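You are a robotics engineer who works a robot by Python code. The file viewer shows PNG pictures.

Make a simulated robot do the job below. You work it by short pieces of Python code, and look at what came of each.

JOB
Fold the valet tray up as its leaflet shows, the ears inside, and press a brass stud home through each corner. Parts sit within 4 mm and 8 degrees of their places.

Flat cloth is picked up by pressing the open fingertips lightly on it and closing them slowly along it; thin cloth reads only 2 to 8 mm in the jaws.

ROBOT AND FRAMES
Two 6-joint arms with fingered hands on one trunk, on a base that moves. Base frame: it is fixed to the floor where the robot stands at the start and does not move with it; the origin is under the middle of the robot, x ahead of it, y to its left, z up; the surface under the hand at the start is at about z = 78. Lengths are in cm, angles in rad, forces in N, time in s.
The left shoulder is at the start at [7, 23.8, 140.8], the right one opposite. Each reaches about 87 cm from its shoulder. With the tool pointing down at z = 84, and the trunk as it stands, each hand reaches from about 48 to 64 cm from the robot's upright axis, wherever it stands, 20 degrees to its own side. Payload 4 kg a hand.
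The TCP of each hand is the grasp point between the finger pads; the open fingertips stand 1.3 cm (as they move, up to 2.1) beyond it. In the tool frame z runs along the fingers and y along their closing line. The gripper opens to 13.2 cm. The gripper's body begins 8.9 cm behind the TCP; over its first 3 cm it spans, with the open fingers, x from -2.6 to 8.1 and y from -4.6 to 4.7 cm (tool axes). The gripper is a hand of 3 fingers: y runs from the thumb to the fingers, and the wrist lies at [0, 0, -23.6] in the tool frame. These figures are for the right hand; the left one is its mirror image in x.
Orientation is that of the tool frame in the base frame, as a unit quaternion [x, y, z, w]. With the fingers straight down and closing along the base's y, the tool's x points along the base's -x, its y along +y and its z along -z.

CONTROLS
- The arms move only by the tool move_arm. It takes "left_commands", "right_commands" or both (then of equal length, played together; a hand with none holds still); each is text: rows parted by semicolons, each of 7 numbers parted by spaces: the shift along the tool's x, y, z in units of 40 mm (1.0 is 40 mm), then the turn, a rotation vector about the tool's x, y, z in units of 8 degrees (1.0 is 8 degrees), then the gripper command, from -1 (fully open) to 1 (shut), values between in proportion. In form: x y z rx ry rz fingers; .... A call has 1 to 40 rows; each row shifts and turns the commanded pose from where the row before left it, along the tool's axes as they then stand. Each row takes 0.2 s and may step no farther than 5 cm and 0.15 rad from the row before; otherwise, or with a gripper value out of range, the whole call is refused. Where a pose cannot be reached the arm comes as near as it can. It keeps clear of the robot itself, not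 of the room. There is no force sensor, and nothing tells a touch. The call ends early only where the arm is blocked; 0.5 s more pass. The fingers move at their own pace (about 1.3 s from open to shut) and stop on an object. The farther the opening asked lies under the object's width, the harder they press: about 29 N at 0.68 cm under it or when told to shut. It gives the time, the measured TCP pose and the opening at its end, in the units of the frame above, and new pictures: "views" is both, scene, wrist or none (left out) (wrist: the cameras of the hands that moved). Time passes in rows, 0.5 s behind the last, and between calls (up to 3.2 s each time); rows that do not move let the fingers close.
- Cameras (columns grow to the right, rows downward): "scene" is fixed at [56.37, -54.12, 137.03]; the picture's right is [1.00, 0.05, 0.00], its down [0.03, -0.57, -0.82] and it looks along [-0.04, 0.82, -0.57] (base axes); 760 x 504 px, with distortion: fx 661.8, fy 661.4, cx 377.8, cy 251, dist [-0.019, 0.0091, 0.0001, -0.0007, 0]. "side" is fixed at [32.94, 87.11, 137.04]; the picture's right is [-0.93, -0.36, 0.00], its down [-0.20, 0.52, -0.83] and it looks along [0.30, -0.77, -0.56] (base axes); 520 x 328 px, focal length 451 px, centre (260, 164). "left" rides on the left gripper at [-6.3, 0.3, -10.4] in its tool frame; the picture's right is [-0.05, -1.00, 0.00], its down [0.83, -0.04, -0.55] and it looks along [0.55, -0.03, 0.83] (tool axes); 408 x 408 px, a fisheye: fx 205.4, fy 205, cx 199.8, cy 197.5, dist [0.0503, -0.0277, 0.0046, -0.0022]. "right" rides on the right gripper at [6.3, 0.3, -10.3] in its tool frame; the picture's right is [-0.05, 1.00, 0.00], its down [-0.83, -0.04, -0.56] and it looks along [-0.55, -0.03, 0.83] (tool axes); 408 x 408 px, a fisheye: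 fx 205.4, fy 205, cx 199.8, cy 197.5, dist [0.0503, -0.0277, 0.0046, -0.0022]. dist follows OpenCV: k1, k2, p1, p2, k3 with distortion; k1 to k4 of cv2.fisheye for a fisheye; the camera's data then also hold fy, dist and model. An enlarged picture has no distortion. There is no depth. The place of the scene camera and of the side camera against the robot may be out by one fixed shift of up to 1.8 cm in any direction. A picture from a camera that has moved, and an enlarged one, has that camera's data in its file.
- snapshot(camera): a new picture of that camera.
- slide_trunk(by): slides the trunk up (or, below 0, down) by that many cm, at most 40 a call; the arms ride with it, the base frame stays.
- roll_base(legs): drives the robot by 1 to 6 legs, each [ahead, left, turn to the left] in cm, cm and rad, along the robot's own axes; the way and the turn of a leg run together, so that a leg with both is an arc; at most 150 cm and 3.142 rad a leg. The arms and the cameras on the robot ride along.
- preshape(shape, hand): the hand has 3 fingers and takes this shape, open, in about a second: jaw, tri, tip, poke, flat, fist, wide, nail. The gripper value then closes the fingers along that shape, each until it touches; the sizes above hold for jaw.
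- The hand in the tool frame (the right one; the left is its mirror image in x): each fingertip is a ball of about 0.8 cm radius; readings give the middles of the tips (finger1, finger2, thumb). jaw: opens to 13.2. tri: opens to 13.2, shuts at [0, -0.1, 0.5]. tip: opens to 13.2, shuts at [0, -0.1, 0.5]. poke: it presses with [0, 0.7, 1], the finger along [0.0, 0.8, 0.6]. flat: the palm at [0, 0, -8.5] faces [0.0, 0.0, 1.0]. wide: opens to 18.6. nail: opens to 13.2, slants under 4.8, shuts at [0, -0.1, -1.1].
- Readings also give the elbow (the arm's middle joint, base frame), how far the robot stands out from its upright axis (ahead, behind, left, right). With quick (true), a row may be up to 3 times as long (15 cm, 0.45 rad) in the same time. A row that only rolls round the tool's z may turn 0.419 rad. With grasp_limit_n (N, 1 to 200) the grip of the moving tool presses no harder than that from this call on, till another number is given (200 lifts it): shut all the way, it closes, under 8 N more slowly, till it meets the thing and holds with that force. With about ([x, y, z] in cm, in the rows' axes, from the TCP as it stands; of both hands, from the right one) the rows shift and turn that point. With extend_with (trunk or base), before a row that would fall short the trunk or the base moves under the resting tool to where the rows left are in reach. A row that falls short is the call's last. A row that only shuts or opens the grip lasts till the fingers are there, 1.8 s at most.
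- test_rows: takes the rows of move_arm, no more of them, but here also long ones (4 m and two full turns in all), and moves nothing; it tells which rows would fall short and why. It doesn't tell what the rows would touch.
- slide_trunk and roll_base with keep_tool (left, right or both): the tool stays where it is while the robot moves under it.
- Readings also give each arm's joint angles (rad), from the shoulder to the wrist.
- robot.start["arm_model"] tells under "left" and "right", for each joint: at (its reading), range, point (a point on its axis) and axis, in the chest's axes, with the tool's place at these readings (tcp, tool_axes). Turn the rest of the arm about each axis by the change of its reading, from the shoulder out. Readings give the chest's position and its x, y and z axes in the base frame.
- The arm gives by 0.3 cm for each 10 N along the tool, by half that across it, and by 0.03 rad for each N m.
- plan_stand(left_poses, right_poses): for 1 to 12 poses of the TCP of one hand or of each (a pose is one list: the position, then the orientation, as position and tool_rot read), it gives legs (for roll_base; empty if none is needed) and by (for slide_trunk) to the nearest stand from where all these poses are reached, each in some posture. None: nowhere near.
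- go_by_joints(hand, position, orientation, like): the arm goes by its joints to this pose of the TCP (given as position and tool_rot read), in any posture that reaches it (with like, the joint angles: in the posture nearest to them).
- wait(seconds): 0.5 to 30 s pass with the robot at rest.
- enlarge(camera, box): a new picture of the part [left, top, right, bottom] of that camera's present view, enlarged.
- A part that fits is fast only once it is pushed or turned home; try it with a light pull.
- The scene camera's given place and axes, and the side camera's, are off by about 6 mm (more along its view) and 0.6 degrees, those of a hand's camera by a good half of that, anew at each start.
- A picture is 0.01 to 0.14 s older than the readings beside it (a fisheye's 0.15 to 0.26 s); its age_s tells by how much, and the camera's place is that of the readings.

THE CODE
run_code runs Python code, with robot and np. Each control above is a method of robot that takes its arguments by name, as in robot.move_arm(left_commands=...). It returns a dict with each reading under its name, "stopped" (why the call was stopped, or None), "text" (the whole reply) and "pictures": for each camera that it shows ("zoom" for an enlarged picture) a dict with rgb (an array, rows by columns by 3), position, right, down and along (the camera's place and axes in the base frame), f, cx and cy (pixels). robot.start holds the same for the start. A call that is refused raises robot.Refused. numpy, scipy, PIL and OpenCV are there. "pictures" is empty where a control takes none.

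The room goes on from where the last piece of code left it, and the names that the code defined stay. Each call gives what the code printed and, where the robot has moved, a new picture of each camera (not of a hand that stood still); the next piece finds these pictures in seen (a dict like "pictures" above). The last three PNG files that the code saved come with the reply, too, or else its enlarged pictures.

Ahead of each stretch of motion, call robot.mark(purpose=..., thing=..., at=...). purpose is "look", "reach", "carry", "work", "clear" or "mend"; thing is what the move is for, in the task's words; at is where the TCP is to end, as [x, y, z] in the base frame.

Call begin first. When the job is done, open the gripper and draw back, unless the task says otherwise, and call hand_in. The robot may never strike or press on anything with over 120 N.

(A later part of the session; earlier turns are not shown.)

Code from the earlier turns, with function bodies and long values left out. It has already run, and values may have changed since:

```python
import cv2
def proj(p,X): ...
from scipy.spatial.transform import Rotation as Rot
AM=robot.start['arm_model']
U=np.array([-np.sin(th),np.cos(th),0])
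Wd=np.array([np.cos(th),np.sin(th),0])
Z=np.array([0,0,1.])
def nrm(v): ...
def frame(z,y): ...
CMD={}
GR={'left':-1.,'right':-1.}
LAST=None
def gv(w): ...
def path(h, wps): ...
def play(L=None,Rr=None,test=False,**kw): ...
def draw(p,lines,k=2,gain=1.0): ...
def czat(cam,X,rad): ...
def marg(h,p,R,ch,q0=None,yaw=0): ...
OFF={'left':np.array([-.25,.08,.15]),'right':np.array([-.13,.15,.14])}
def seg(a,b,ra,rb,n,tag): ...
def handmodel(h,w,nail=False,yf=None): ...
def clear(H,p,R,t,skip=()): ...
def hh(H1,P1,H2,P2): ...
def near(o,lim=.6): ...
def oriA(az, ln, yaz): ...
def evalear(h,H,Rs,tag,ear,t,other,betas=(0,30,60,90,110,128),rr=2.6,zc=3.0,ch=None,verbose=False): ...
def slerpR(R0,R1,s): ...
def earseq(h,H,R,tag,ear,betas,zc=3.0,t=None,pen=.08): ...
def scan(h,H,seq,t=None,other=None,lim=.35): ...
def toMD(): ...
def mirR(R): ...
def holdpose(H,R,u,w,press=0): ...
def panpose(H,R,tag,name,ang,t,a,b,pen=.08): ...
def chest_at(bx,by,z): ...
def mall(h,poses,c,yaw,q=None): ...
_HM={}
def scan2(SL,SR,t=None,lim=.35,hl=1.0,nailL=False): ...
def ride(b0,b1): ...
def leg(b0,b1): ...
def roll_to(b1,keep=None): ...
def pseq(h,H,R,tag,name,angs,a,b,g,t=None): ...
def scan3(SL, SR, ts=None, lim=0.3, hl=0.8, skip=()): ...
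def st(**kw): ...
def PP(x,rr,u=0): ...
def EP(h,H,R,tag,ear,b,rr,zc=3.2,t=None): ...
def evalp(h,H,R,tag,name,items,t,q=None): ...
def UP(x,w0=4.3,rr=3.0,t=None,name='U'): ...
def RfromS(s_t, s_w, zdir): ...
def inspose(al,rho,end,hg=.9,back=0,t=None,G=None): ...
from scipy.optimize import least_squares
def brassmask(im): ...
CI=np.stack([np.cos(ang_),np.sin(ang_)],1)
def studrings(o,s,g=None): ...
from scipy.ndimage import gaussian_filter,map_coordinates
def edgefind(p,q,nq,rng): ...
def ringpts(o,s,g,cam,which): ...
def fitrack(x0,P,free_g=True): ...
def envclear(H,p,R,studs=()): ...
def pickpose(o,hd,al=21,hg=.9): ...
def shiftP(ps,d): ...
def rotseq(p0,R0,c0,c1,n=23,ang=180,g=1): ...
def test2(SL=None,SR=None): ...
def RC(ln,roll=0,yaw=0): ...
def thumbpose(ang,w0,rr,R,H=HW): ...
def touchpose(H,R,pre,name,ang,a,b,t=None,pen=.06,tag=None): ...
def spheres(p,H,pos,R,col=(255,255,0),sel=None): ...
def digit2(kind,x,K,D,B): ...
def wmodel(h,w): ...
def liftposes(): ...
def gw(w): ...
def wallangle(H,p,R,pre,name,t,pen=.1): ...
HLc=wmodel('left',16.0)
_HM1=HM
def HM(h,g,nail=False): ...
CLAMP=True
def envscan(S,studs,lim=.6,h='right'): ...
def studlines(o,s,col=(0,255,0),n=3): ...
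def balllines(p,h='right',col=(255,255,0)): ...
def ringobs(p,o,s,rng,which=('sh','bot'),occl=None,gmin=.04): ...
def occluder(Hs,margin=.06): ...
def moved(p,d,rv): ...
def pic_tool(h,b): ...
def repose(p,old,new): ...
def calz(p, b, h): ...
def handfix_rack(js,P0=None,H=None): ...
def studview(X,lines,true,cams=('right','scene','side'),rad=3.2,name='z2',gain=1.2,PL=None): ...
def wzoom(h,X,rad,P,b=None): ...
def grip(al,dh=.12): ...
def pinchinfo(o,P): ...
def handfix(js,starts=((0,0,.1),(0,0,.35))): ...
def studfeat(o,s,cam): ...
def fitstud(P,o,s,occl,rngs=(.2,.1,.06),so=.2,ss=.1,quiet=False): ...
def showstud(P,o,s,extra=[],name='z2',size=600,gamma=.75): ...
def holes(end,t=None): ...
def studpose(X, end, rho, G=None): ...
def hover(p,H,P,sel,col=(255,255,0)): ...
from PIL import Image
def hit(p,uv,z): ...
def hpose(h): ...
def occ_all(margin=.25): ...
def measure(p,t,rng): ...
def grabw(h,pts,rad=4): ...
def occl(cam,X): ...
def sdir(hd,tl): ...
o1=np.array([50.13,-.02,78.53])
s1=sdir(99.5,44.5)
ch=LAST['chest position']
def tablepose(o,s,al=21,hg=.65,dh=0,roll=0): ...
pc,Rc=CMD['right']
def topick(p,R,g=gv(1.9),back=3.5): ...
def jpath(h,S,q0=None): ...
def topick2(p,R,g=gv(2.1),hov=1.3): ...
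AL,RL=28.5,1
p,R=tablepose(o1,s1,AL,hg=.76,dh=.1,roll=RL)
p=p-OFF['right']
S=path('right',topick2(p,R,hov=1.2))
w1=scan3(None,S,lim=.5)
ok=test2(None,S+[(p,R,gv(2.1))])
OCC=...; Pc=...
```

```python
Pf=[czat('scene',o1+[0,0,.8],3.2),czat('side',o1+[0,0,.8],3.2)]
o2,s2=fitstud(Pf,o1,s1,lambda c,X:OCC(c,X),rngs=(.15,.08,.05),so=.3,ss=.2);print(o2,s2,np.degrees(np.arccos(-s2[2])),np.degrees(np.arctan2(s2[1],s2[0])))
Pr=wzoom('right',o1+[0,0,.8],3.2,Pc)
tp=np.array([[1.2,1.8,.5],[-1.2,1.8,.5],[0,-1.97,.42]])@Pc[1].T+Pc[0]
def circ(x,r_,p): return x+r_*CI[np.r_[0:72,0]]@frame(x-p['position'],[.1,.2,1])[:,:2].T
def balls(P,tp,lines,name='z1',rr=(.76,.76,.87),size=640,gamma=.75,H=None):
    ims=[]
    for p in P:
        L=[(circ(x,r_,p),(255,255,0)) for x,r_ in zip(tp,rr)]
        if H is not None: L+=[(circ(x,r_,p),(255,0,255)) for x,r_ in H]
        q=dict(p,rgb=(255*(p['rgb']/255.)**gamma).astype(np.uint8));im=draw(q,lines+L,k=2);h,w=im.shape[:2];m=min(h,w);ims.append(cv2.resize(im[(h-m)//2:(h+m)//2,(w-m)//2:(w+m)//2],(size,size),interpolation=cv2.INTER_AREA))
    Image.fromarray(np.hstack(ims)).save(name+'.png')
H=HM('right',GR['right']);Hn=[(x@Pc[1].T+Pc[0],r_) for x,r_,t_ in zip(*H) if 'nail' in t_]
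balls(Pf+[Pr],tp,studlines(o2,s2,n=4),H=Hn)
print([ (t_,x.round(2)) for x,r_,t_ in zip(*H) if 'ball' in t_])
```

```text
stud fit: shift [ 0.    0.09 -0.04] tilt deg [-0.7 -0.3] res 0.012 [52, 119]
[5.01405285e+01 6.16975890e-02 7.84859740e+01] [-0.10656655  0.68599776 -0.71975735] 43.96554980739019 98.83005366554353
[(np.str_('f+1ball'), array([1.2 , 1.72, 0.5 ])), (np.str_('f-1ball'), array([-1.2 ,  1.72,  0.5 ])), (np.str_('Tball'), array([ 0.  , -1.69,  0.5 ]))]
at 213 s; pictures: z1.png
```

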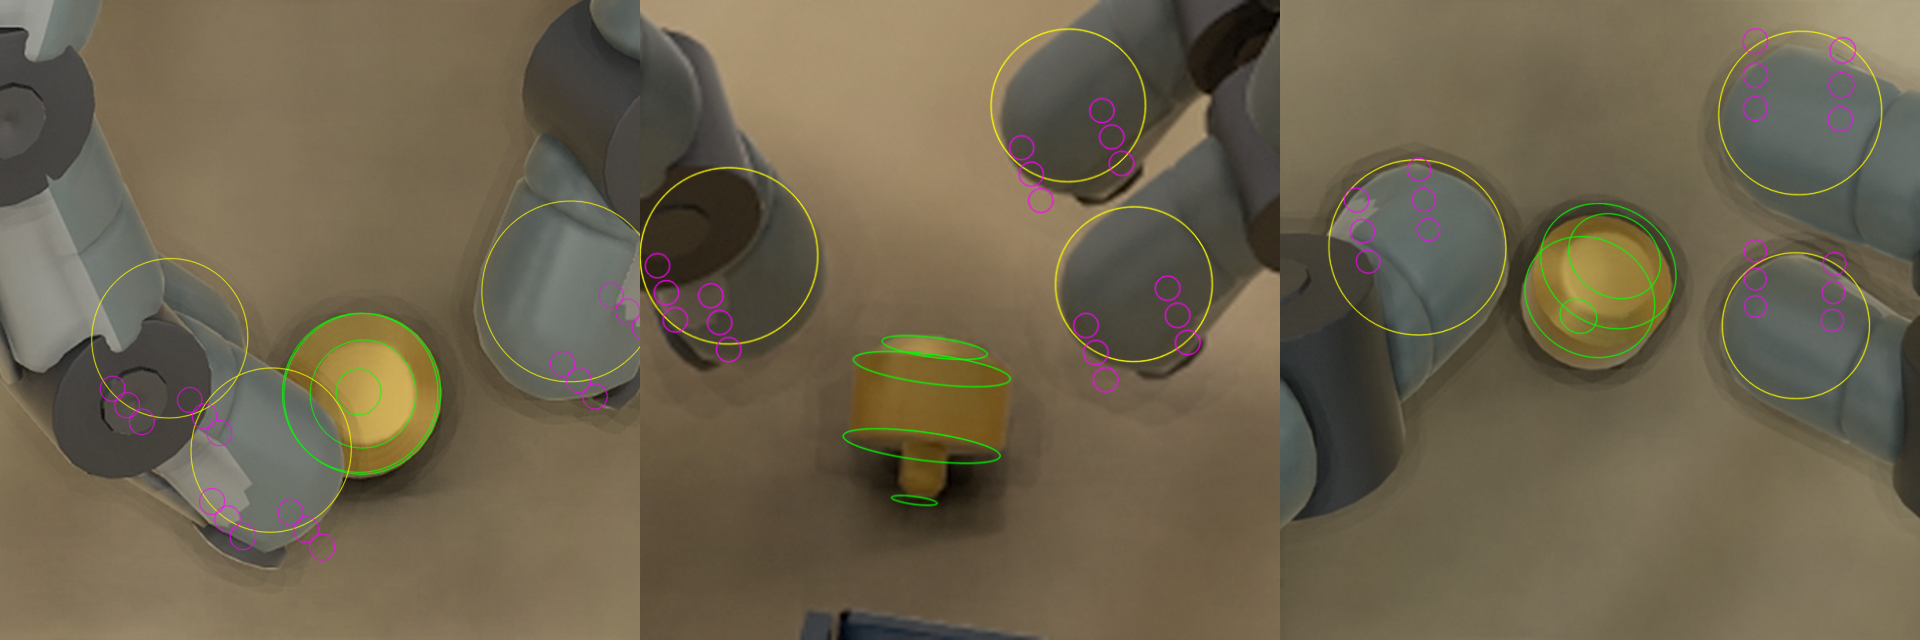

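```python
OFF['right']=np.array([.35,-.2,.06])
s2=sdir(98.5,44);o2=np.array([50.13,.06,78.5])
p,R=tablepose(o2,s2,AL,hg=.72,dh=.1,roll=RL);p=p+.06*Z-OFF['right'];print(p-CMD['right'][0])
S=path('right',[(3,p,R,None)])
if test2(None,S):
    r=play(None,S)
    Pc=hpose('right');OCC=occ_all()
    Pf=[czat('scene',o2+[0,0,.5],3.),czat('side',o2+[0,0,.5],3.),wzoom('right',o2+[0,0,.5],3.,Pc)]
    tp=np.array([[1.2,1.8,.5],[-1.2,1.8,.5],[0,-1.97,.42]])@Pc[1].T+Pc[0]
    balls(Pf,tp,studlines(o2,s2,n=4))
    def hinfo(tp,o,s):
        v=nrm(tp[1]-tp[2]);n=nrm(np.cross(v,s));return 'h finger,thumb',((o-tp[1:])@s).round(2),'radial',np.linalg.norm(np.cross(tp[1:]-o,s),axis=1).round(2),'lateral',round(float((o-tp[2])@n),2),n.round(2)
    print(hinfo(tp,o2,s2))
```

```text
[ 0.02918855  0.18952197 -1.05068371]
t 214.2 stopped None base [-2.07, 6.92, 0.35] chest [-1.57, 6.79, 128.66]
left [40.65 17.62 80.22] err [ 0.25 -0.16  0.02] rot [-0.1  0.3  0.1] w 15.81 [[-1.23, 8.57, -0.22], [1.22, 8.79, -0.28], [-0.01, -8.93, -0.38]] [0.272, -0.129, 0.0, 1.056, 1.068, -1.627, -0.274]
right [50.67 -0.8  79.82] err [ 0.49 -0.21  0.28] rot [0.  0.  0.2] w 1.96 [[1.1, 1.81, 0.53], [-1.23, 1.8, 0.46], [-0.02, -1.89, 0.46]] [0.218, -0.159, 0.0, 1.571, -0.466, -1.852, 2.897]
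('h finger,thumb', array([0.78, 0.57]), 'radial', array([1.85, 2.1 ]), 'lateral', -0.0, array([ 0.14, -0.71, -0.69]))
at 214 s; pictures: scene, right, side, z1.png
```

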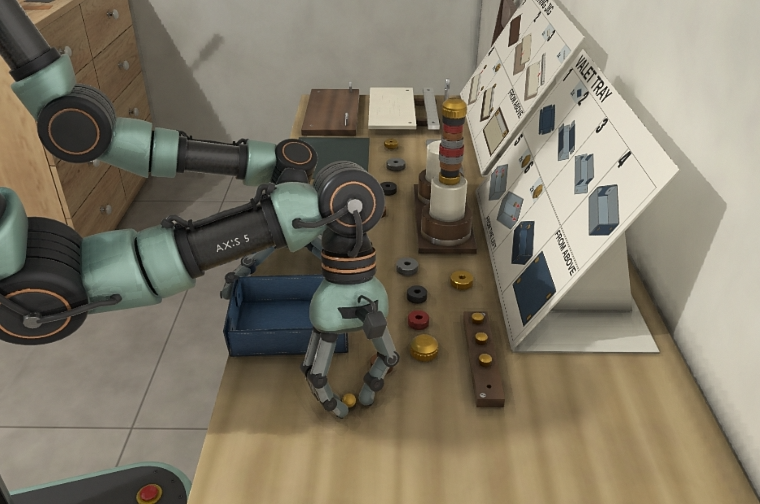

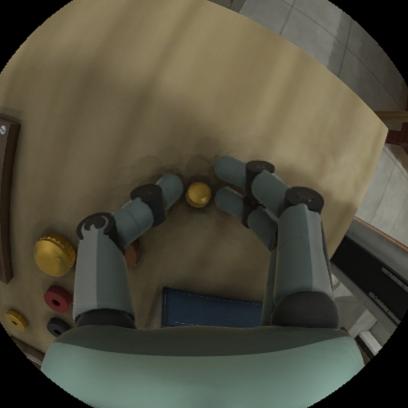

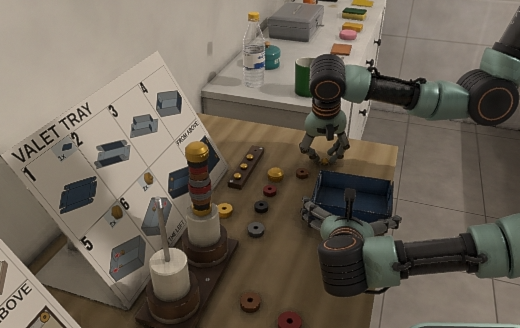

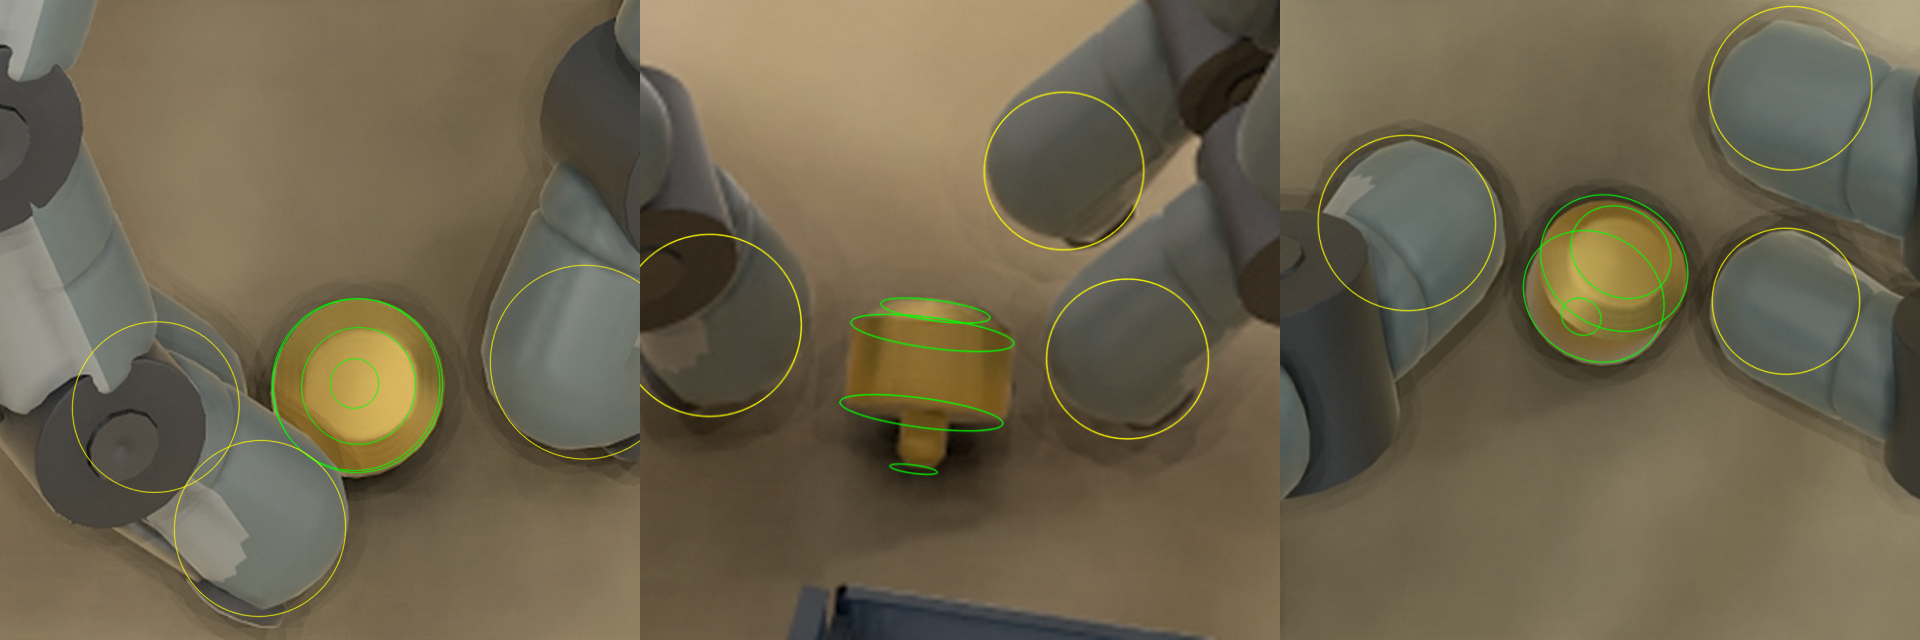

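```python
pS=czat('side',o2+[0,0,.3],1.5);pC=czat('scene',o2+[0,0,.5],1.5);pR=wzoom('right',o2+[0,0,.5],1.5,Pc)
ims=[]
for p in (pC,pS,pR):
    im=(255*(p['rgb']/255.)**.6).astype(np.uint8);h,w=im.shape[:2];m=min(h,w);ims.append(cv2.resize(im[(h-m)//2:(h+m)//2,(w-m)//2:(w+m)//2],(640,640),interpolation=cv2.INTER_CUBIC))
Image.fromarray(np.hstack(ims)).save('z1.png')
for hd in(99,103,106):
    print(hd,proj(pS,np.array([o2-1.*sdir(hd,44),o2+.4*sdir(hd,44)])).round(1))
im=pS['rgb'].astype(float);sat=(im[...,0]-im[...,2])/(im[...,0]+im[...,2]+1);sat=gaussian_filter(sat,1)
print(im.shape,np.percentile(sat,[5,50,80,95]))
for v in range(70,260,8):
    k=np.where(sat[v]>.5)[0]
    if len(k): print(v,k.min(),k.max(),(k.min()+k.max())/2)
```

```text
99 [[242.9 141.2]
 [230.8 234.4]]
103 [[239.6 140.9]
 [232.1 234.5]]
106 [[237.1 140.7]
 [233.1 234.6]]
(328, 520, 3) [0.06173528 0.28001354 0.30717548 0.4459393 ]
86 362 363 362.5
142 256 260 258.0
150 192 274 233.0
158 191 292 241.5
166 190 292 241.0
174 189 291 240.0
182 188 290 239.0
190 187 289 238.0
198 187 289 238.0
206 219 288 253.5
214 219 250 234.5
222 215 256 235.5
230 215 266 240.5
238 222 256 239.0
246 238 241 239.5
at 214 s; pictures: z1.png
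```

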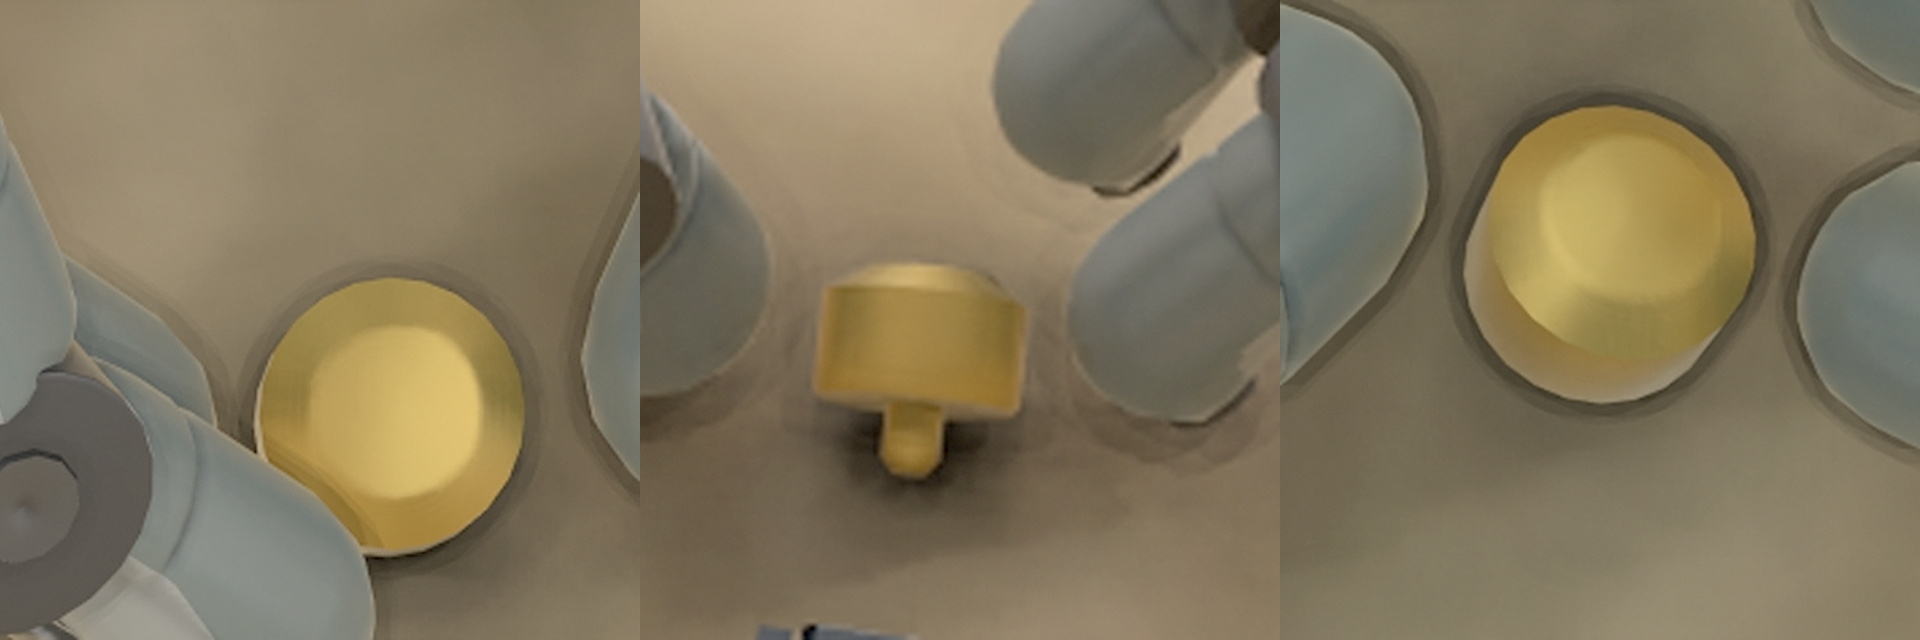

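```python
s2=sdir(102,44)
p,R=tablepose(o2,s2,AL,hg=.72,dh=.1,roll=RL);e_=nrm([s2[0],s2[1],0]);p=p+.06*Z+.1*e_-OFF['right'];print(p-CMD['right'][0])
S=path('right',[(2,p,R,None)])+[(p,R,gv(.6))]
S2=[(p+.5*Z,R,gv(.6)),(p+1.0*Z,R,gv(.6)),(p+1.5*Z,R,gv(.6))]
if test2(None,S+S2):
    r=play(None,S,grasp_limit_n=5)
    Pc=hpose('right')
    Pf=[czat('scene',o2+[0,0,.5],2.2),czat('side',o2+[0,0,.5],2.2),wzoom('right',o2+[0,0,.5],2.2,Pc)]
    tp=np.array(LAST['right_fingertips'])@Pc[1].T+Pc[0]
    balls(Pf,tp,[]);print(hinfo(tp,o2,s2))
```

```text
[0.03007121 0.12360051 0.        ]
right hand would fall short: row 6 (row 6: the arm would meet the robot's body; short by 0.4 cm and 0.0 rad; the last pose is in reach with the trunk moved by 5.0 cm; with extend_with the robot looks for a place from which the rows are in reach)
right fingertips at the last pose, as now bent (base frame): [[49.8, -2.8, 81.3], [48.5, -0.9, 80.6], [52.3, 0.1, 80.6]]
at 214 s; pictures: scene, side
```

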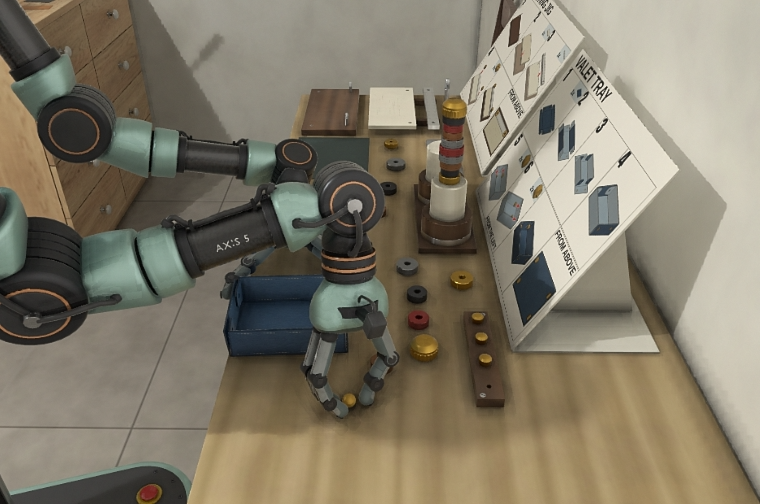

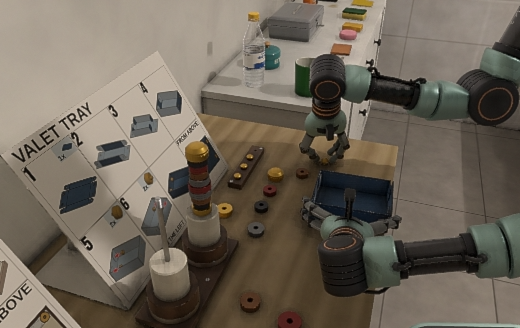

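```python
if test2(None,S):
    r=play(None,S,grasp_limit_n=5)
    Pc=hpose('right')
    Pf=[czat('scene',o2+[0,0,.5],2.2),czat('side',o2+[0,0,.5],2.2),wzoom('right',o2+[0,0,.5],2.2,Pc)]
    tp=np.array(LAST['right_fingertips'])@Pc[1].T+Pc[0]
    balls(Pf,tp,[]);print(hinfo(tp,o2,s2))
```

```text
t 216.0 stopped None base [-2.07, 6.92, 0.35] chest [-1.55, 6.8, 128.65]
left [40.67 17.62 80.23] err [ 0.27 -0.16  0.03] rot [-0.1  0.3  0.1] w 15.81 [[-1.23, 8.57, -0.22], [1.22, 8.79, -0.28], [-0.01, -8.93, -0.38]] [0.272, -0.129, 0.0, 1.056, 1.068, -1.627, -0.274]
right [50.49 -0.74 79.77] err [ 0.28 -0.28  0.23] rot [0.1 0.  0.1] w 1.15 [[1.18, 1.04, 0.5], [-1.16, 1.31, 0.54], [0.0, -1.37, 0.25]] [0.204, -0.168, 0.0, 1.587, -0.478, -1.834, 2.838]
('h finger,thumb', array([0.56, 0.78]), 'radial', array([1.38, 1.55]), 'lateral', 0.11, array([ 0.2 , -0.69, -0.69]))
at 216 s; pictures: scene, right, side, z1.png
```

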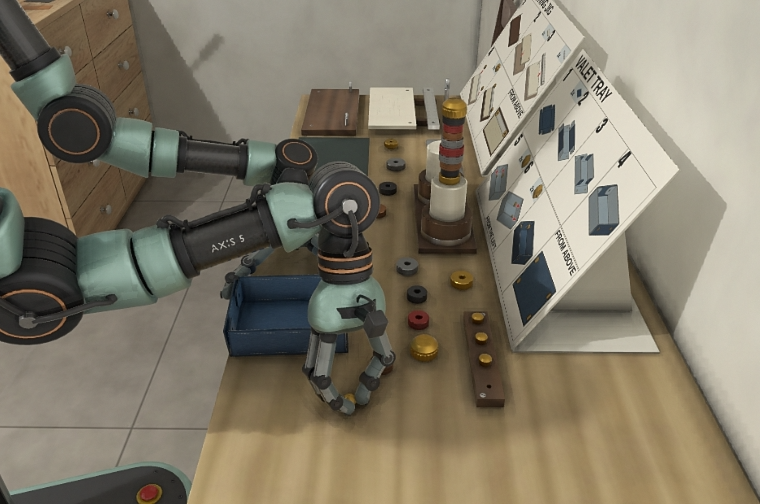

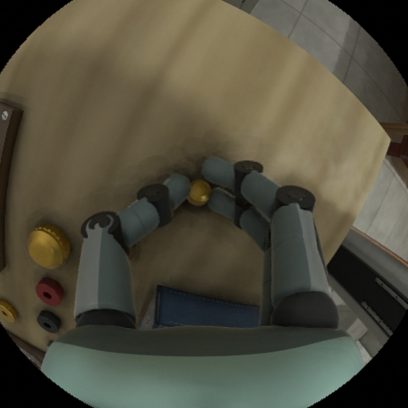

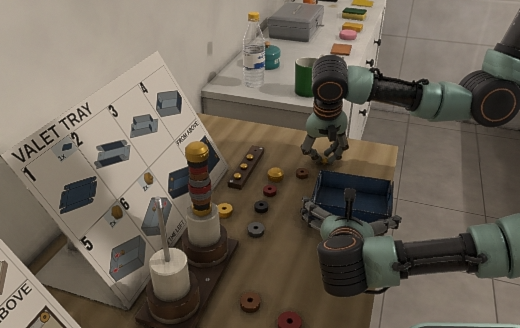

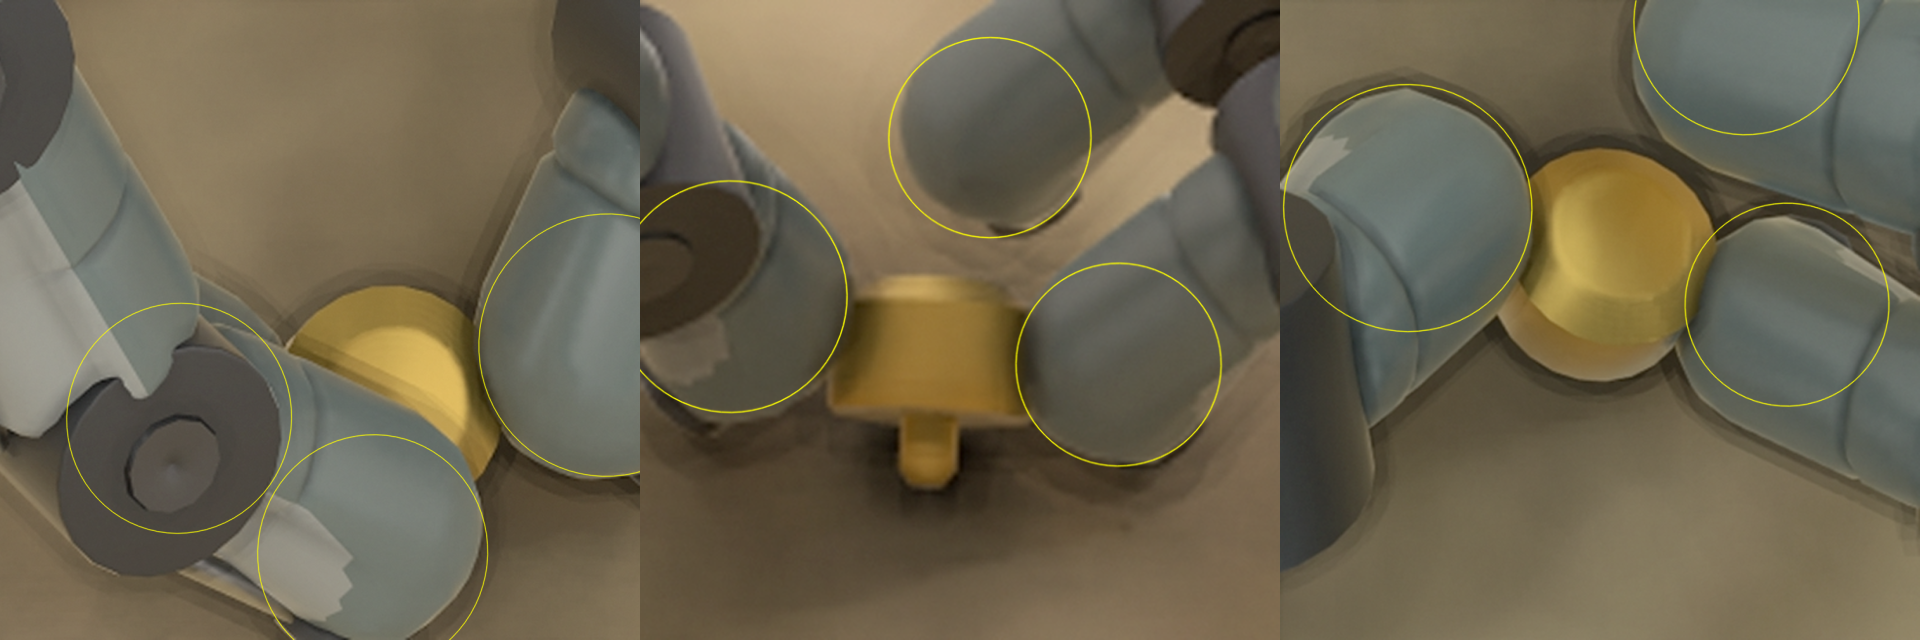

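```python
pg,Rg=CMD['right'];G0=(Rg.T@(o2-pg-OFF['right']-.1*Z),Rg.T@s2,None);print(G0)
eh,ey=holes(1);pI,RI=studpose(eh-1.6*U-.25*Wd,1,44,G0)
Rn=Rot.from_euler('y',-3,degrees=True).as_matrix()@slerpR(Rg,RI,.1)
S=path('right',[(2,pg+[0,0,.7],Rg,None),(3,pg+[-.2,0,2.2],Rn,None)])
if test2(None,S):
    robot.mark(purpose='carry',thing='brass stud to the first corner',at=list(map(float,pI-OFF['right'])))
    r=play(None,S)
    Pc=hpose('right');OCC=occ_all();o3=Pc[0]+Pc[1]@G0[0];s3=Pc[1]@G0[1]
    Pf=[czat('scene',o3+[0,0,.3],2.2),czat('side',o3+[0,0,.3],2.2),wzoom('right',o3+[0,0,.3],2.2,Pc)]
    tp=np.array(LAST['right_fingertips'])@Pc[1].T+Pc[0]
    balls(Pf,tp,studlines(o3,s3,n=4));print(hinfo(tp,o3,s3))
```

```text
(array([-1.13405394, -0.1670119 ,  0.91073507]), array([-0.81660924, -0.32370506,  0.47787486]), None)
t 217.4 stopped None base [-2.07, 6.92, 0.35] chest [-1.55, 6.76, 128.65]
left [40.66 17.6  80.23] err [ 0.26 -0.18  0.03] rot [ 0.   0.3 -0. ] w 15.81 [[-1.23, 8.57, -0.22], [1.22, 8.79, -0.28], [-0.01, -8.93, -0.38]] [0.272, -0.127, 0.0, 1.056, 1.068, -1.627, -0.274]
right [50.54 -0.87 81.99] err [ 0.53 -0.41  0.25] rot [ 0.1 -0.1 -0.2] w 1.07 [[1.18, 1.04, 0.5], [-1.16, 1.31, 0.54], [-0.02, -1.45, 0.37]] [0.136, -0.122, 0.0, 1.772, -0.333, -1.84, 2.674]
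('h finger,thumb', array([0.63, 0.75]), 'radial', array([1.38, 1.62]), 'lateral', 0.14, array([ 0.3 , -0.57, -0.76]))
at 217 s; pictures: scene, right, side, z1.png
```

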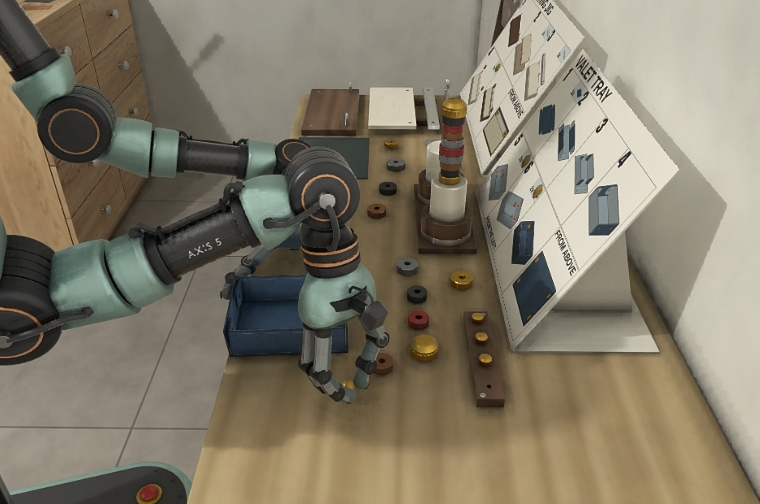

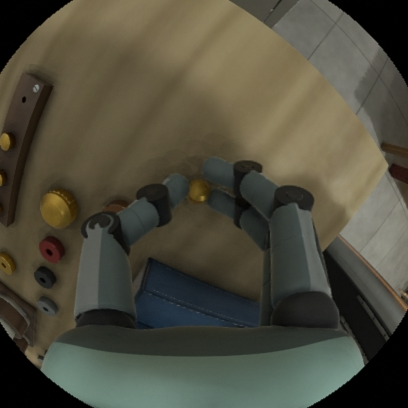

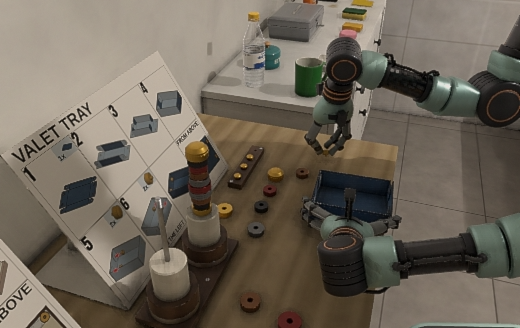

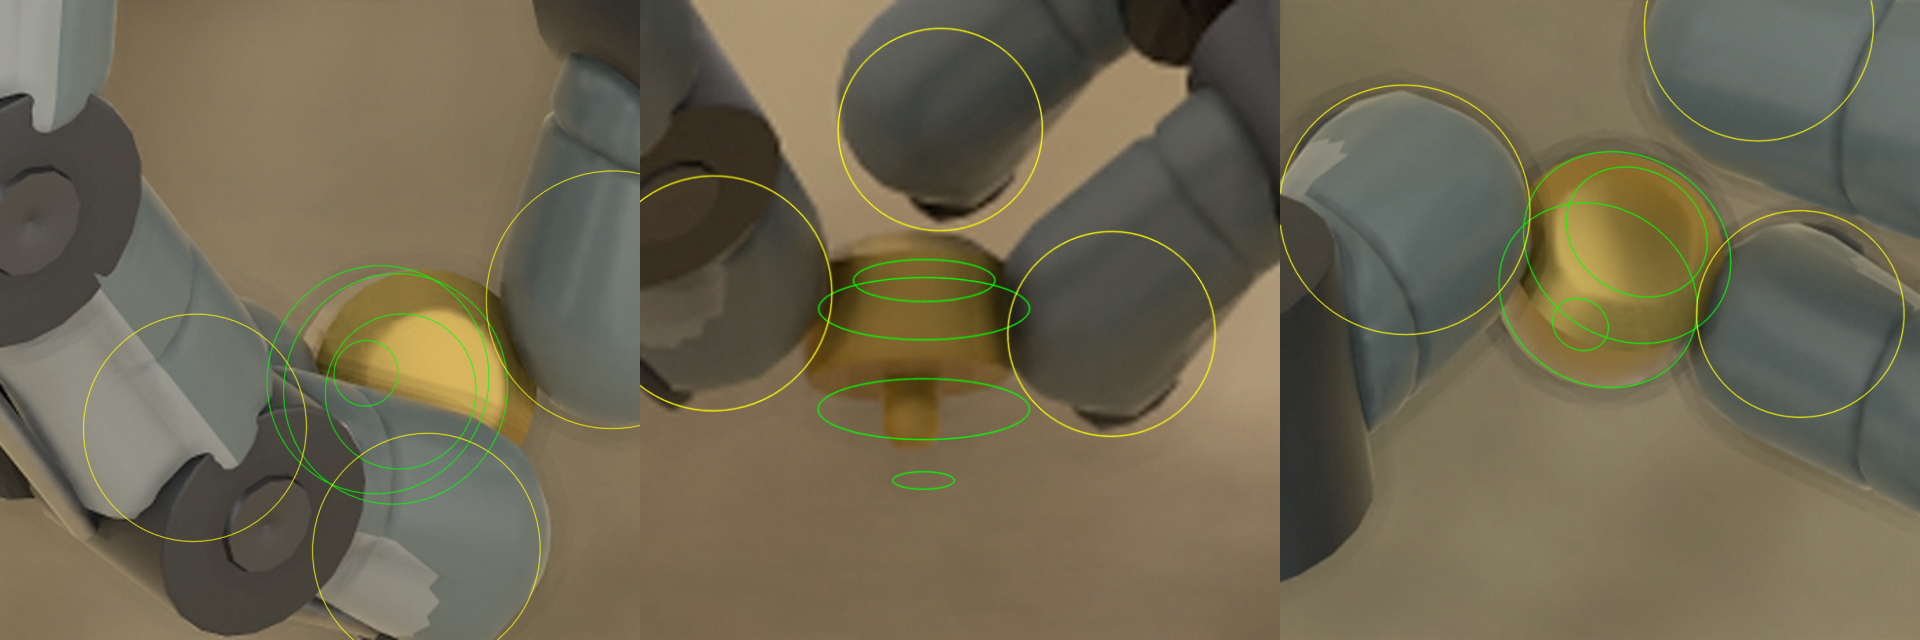

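```python
def fitballs(P,Pc,tt,rr=(.76,.76,.87),rngs=(.2,.1),occ=None):
    # shift of the whole hand from the outlines of the three tips in the fixed cameras
    x=np.zeros(3);R=Pc[1];dd=[R@nrm([0,-.83,.55]),R@nrm([0,-.83,.55]),R@nrm([0,.54,.84])]
    for rng in rngs:
        M=[]
        for p in P:
            for j in range(3):
                c=R@tt[j]+Pc[0]+x;A=frame(c-p['position'],[.1,.2,1])[:,:2];e=CI@A.T;X=c+rr[j]*e
                inw=R@np.array([0,-1 if j<2 else 1,0.])
                k=(e@dd[j]>.15)&(e@R[:,2]<.55)
                if occ is not None: k&=~occ(p['position'],X+.12*e,j)
                q=proj(p,X);nq=q-proj(p,c);nq/=np.linalg.norm(nq,axis=1)[:,None];sc=p['f']/((c-p['position'])@p['along'])
                ed,g=edgefind(p,q,nq,rng*sc);k&=g>.04;M.append((p,j,e[k],ed[k],nq[k],sc))
        def f(y): return np.r_[np.concatenate([((proj(p,R@tt[j]+Pc[0]+y+rr[j]*e)-ed)*nq).sum(1)/sc for p,j,e,ed,nq,sc in M if len(e)])/.04,y/.3]
        s=least_squares(f,x,loss='soft_l1');x=s.x
    print('hand shift',x.round(2),'res',(np.median(abs(s.fun[:-3]))*.04).round(3),len(s.fun));return x
tt=np.array([[1.2,1.0,.5],[-1.2,1.33,.53],[0,-1.42,.35]])
dx=fitballs(Pf[:2],Pc,tt)
Pt=(Pc[0]+dx,Pc[1]);tp=tt@Pt[1].T+Pt[0]
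def occtips(cam,X):
    Cc=np.vstack([tp]+[tp[j]-k*(Pt[1]@nrm([0,-.83,.55] if j<2 else [0,.54,.84])) for j in range(3) for k in(.5,1,1.5,2,2.5)]);rr=np.r_[.76,.76,.87,[.85]*10,[.95]*5]
    d=X-cam;L=np.linalg.norm(d,axis=1);d=d/L[:,None];t=d@(Cc-cam).T;perp=np.sqrt(np.maximum(((Cc-cam)**2).sum(1)[None]-t**2,0))
    return ((perp<rr+.05)&(t<L[:,None]+.5)).any(1)
Pf[2]=wzoom('right',o3+[0,0,.3],2.2,Pt)
o4,s4=fitstud(Pf,o3+dx+[0,0,.1],s3,occtips,rngs=(.2,.1,.06),so=.3,ss=.15)
balls(Pf,tp,studlines(o4,s4,n=4));print(hinfo(tp,o4,s4))
G1=(Pt[1].T@(o4-Pt[0]),Pt[1].T@s4,None);print(G1)
```

```text
hand shift [ 0.02 -0.07  0.21] res 0.028 100
stud fit: shift [ 0.05  0.05 -0.03] tilt deg [-2.4 -4.7] res 0.009 [29, 98, 75]
('h finger,thumb', array([0.57, 0.81]), 'radial', array([1.48, 1.52]), 'lateral', 0.09, array([ 0.31, -0.64, -0.7 ]))
(array([-1.09584853, -0.20784074,  0.90129935]), array([-0.77947035, -0.29119412,  0.5546458 ]), None)
at 217 s; pictures: z1.png
```

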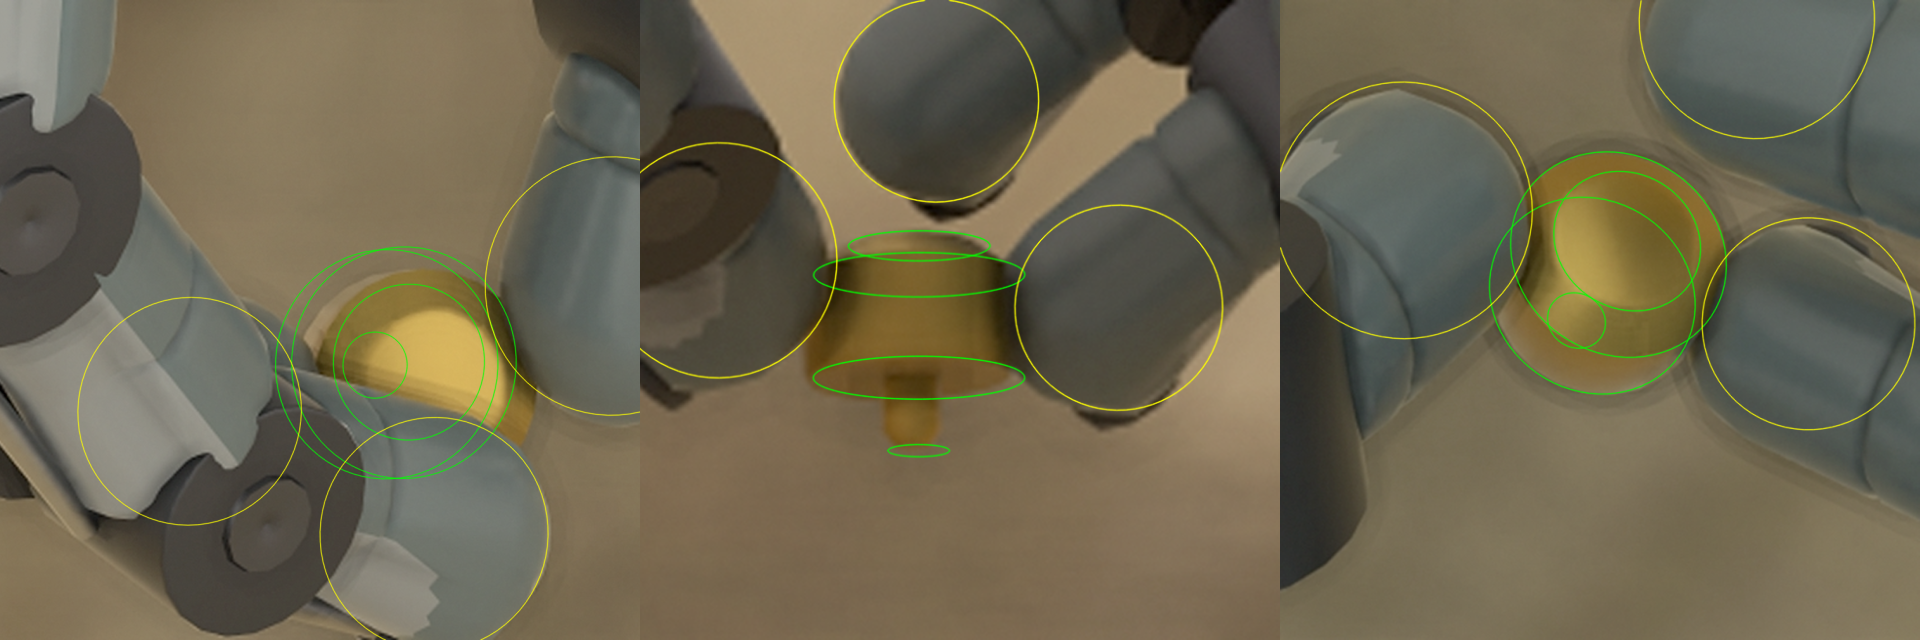

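```python
def digit2(kind,B):
    B=np.array(B,float);x,yb,zb=B[0],abs(B[1]),B[2];S=[]
    if kind=='f':
        ys=[.8,1.5,4.8,7.4];K=[np.interp(yb,ys,[4.25,4.6,5.8,6.9]),np.interp(yb,ys,[-3.9,-4.0,-4.8,-5.3])];D=[np.interp(yb,ys,[2.6,3.2,5.75,7.6]),np.interp(yb,ys,[-.7,-.8,-1.45,-1.65])];r=.76;sg=1;nn=((.42,.76),(-.3,.85))
    else:
        ys=[1.0,4.93,7.5];K=[np.interp(yb,ys,[4.2,6.1,7.2]),np.interp(yb,ys,[-4.1,-4.9,-5.5])];D=[np.interp(yb,ys,[2.2,5.35,7.5]),np.interp(yb,ys,[-1.3,-1.65,-1.7])];r=.87;sg=-1;nn=((.45,.87),(-.3,.95))
    Bv=np.array([yb,zb]);d=nrm(Bv-D);b_=np.array([d[1],-d[0]]);P=lambda v:[x,sg*v[0],v[1]];tg=('T' if kind=='t' else 'f%+d'%np.sign(x))
    S+=[(np.array(P(Bv)),r,tg+'ball')]+seg(P(Bv),P(D),r,r+.1,5,tg+'dist')[1:]+seg(P(D),P(K),r+.12,r+.15,6,tg+'mid')+seg(P(K),P([3,-9.1]),r+.18,r+.18,8,tg+'prox')
    for a_,c_ in nn:
        for dx_ in(-.38,0,.38): S.append((np.array(P(Bv+a_*d+c_*b_))+[dx_,0,0],.07,tg+'nail'))
    return S
def tipmodel(tt):
    S=digit2('f',tt[0])+digit2('f',tt[1])+digit2('t',tt[2]);H0=handmodel('right',1.);S+=[(x,r_,t_) for x,r_,t_ in zip(*H0) if t_ in('palm','wrist','cam')]
    return np.array([s[0] for s in S]),np.array([s[1] for s in S]),np.array([s[2] for s in S])
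def ttw(w): y=w/2+.8;return np.array([[1.2,y,.5],[-1.2,y,.5],[0,-y-.14,.42]])
HGs=tipmodel(tt)
Pt=(Pc[0]+np.array([.1,-.18,.15]),Pc[1]);tp=tt@Pt[1].T+Pt[0]
Pf[2]=wzoom('right',o3+[0,0,.3],2.2,Pt)
o4,s4=fitstud(Pf,Pt[0]+Pt[1]@G1[0],Pt[1]@G1[1],occtips,rngs=(.12,.08,.05),so=.3,ss=.15)
Hn=[(x@Pt[1].T+Pt[0],r_) for x,r_,t_ in zip(*HGs) if 'nail' in t_]
balls(Pf,tp,studlines(o4,s4,n=4),H=Hn);print(hinfo(tp,o4,s4))
G1=(Pt[1].T@(o4-Pt[0]),Pt[1].T@s4,None);print(G1)
```

```text
stud fit: shift [ 0.02  0.01 -0.03] tilt deg [ 2.2 -0.8] res 0.01 [37, 99, 72]
('h finger,thumb', array([0.54, 0.89]), 'radial', array([1.49, 1.51]), 'lateral', 0.12, array([ 0.31, -0.63, -0.71]))
(array([-1.11217959, -0.19923532,  0.92475028]), array([-0.7992523 , -0.25685814,  0.5433412 ]), None)
at 217 s; pictures: z1.png
```

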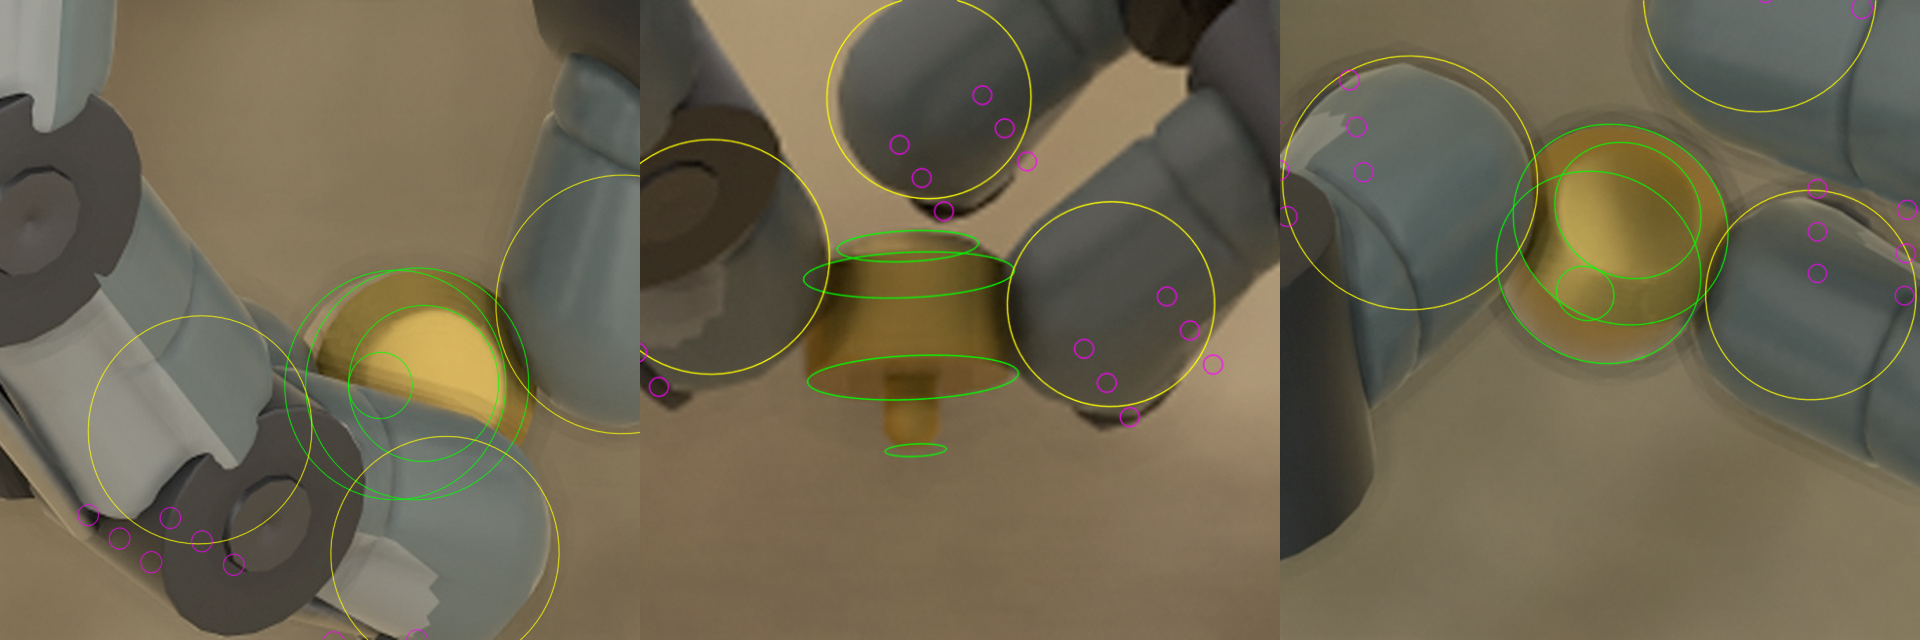

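```python
G1=(np.array([-1.1,-.22,.9]),nrm([-.78,-.32,.54]),None);HOLD=True
def HM(h,g,nail=False):
    if h=='left': return HLc if CLAMP else _HM1(h,g,nail)
    w=(1-g)*6.6
    if HOLD and w<1.3: return HGs
    k=('R2',round(w*10)/10)
    if k not in _HM: _HM[k]=tipmodel(ttw(k[1]))
    return _HM[k]
LS=.6
def tippose(X,end,rho,nW,G=None):
    # shank tip at X, the wall's normal along nW of the tool
    G=G or G1;R=RfromS(nW,end*U,-Z*np.cos(np.radians(rho))+Wd*np.sin(np.radians(rho)));return X-R@(G[0]+LS*G[1]),R
tip=G1[0]+LS*G1[1]
for al in(16,20,24,28,33):
    for dh in(-.15,0,.12):
        nW=grip(al,dh)[1];pr=(HGs[0]-tip)@nW+HGs[1]
        print(al,dh,'tilt',np.degrees(np.arccos(nW@G1[1])).round(1),{k:round(-float(pr[[t_.startswith(k) for t_ in HGs[2]]].max()),2) for k in('Tball','Tnail','Tdist','f-1ball','f-1nail')})
t90=st(P=87.5,U=90,PU=90)
for al in(22,25):
  for rho in(40,44,48):
    nW=grip(al,-.05)[1];p,R=tippose(holes(1,t90)[1]+.0*U,1,rho,nW)
    print(al,rho,near(clear(HGs,p,R,t90),.5),hh(HM('left',GR['left']),hpose('left'),HGs,(p,R)),marg('right',p,R,ch,[.07,-.07,0,1.6,.77,-1.83,1.48],.35)[0].round(2))
```

```text
16 -0.15 tilt 17.1 {'Tball': 0.3, 'Tnail': 0.3, 'Tdist': 0.2, 'f-1ball': 0.48, 'f-1nail': 0.65}
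16 0 tilt 16.7 {'Tball': 0.38, 'Tnail': 0.41, 'Tdist': 0.32, 'f-1ball': 0.41, 'f-1nail': 0.57}
16 0.12 tilt 16.6 {'Tball': 0.44, 'Tnail': 0.49, 'Tdist': 0.43, 'f-1ball': 0.35, 'f-1nail': 0.51}
20 -0.15 tilt 13.3 {'Tball': 0.33, 'Tnail': 0.32, 'Tdist': 0.34, 'f-1ball': 0.51, 'f-1nail': 0.63}
20 0 tilt 12.7 {'Tball': 0.41, 'Tnail': 0.41, 'Tdist': 0.43, 'f-1ball': 0.44, 'f-1nail': 0.55}
20 0.12 tilt 12.6 {'Tball': 0.47, 'Tnail': 0.48, 'Tdist': 0.49, 'f-1ball': 0.38, 'f-1nail': 0.49}
24 -0.15 tilt 9.5 {'Tball': 0.36, 'Tnail': 0.31, 'Tdist': 0.39, 'f-1ball': 0.53, 'f-1nail': 0.61}
24 0 tilt 8.7 {'Tball': 0.43, 'Tnail': 0.39, 'Tdist': 0.48, 'f-1ball': 0.46, 'f-1nail': 0.53}
24 0.12 tilt 8.6 {'Tball': 0.49, 'Tnail': 0.46, 'Tdist': 0.55, 'f-1ball': 0.41, 'f-1nail': 0.46}
28 -0.15 tilt 6.2 {'Tball': 0.38, 'Tnail': 0.29, 'Tdist': 0.44, 'f-1ball': 0.55, 'f-1nail': 0.58}
28 0 tilt 4.8 {'Tball': 0.45, 'Tnail': 0.37, 'Tdist': 0.52, 'f-1ball': 0.48, 'f-1nail': 0.5}
28 0.12 tilt 4.7 {'Tball': 0.51, 'Tnail': 0.44, 'Tdist': 0.59, 'f-1ball': 0.42, 'f-1nail': 0.44}
33 -0.15 tilt 4.1 {'Tball': 0.39, 'Tnail': 0.26, 'Tdist': 0.48, 'f-1ball': 0.56, 'f-1nail': 0.55}
33 0 tilt 1.4 {'Tball': 0.46, 'Tnail': 0.34, 'Tdist': 0.57, 'f-1ball': 0.49, 'f-1nail': 0.47}
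33 0.12 tilt 0.9 {'Tball': 0.52, 'Tnail': 0.41, 'Tdist': 0.64, 'f-1ball': 0.44, 'f-1nail': 0.4}
22 40 {'P': (0.17, 'Tnail'), 'PU': (0.09, 'Tnail'), 'U': (0.37, 'Tnail')} (0.98, 'Tdist', 'Tnail') 0.04
22 44 {'B': (0.29, 'f-1mid'), 'P': (0.25, 'Tnail'), 'PU': (0.09, 'Tnail'), 'U': (0.37, 'Tnail'), 'table': (0.49, 'f-1mid')} (1.06, 'Tdist', 'Tnail') 0.08
22 48 {'B': (0.09, 'f-1mid'), 'P': (0.34, 'Tnail'), 'PU': (0.09, 'Tnail'), 'M': (0.32, 'f-1prox'), 'U': (0.37, 'Tnail'), 'table': (0.29, 'f-1mid')} (1.13, 'Tdist', 'Tnail') 0.11
25 40 {'B': (0.41, 'f-1mid'), 'P': (0.13, 'Tnail'), 'PU': (0.08, 'Tnail'), 'U': (0.36, 'Tnail')} (0.96, 'Tdist', 'Tnail') 0.04
25 44 {'B': (0.2, 'f-1mid'), 'P': (0.21, 'Tnail'), 'PU': (0.08, 'Tnail'), 'U': (0.36, 'Tnail'), 'table': (0.4, 'f-1mid')} (1.03, 'Tdist', 'Tnail') 0.08
25 48 {'B': (0.0, 'f-1mid'), 'P': (0.3, 'Tnail'), 'PU': (0.08, 'Tnail'), 'M': (0.39, 'f-1prox'), 'U': (0.36, 'Tnail'), 'table': (0.2, 'f-1mid')} (1.11, 'Tdist', 'Tnail') 0.11
at 217 s; pictures: none, as the robot has not moved
```

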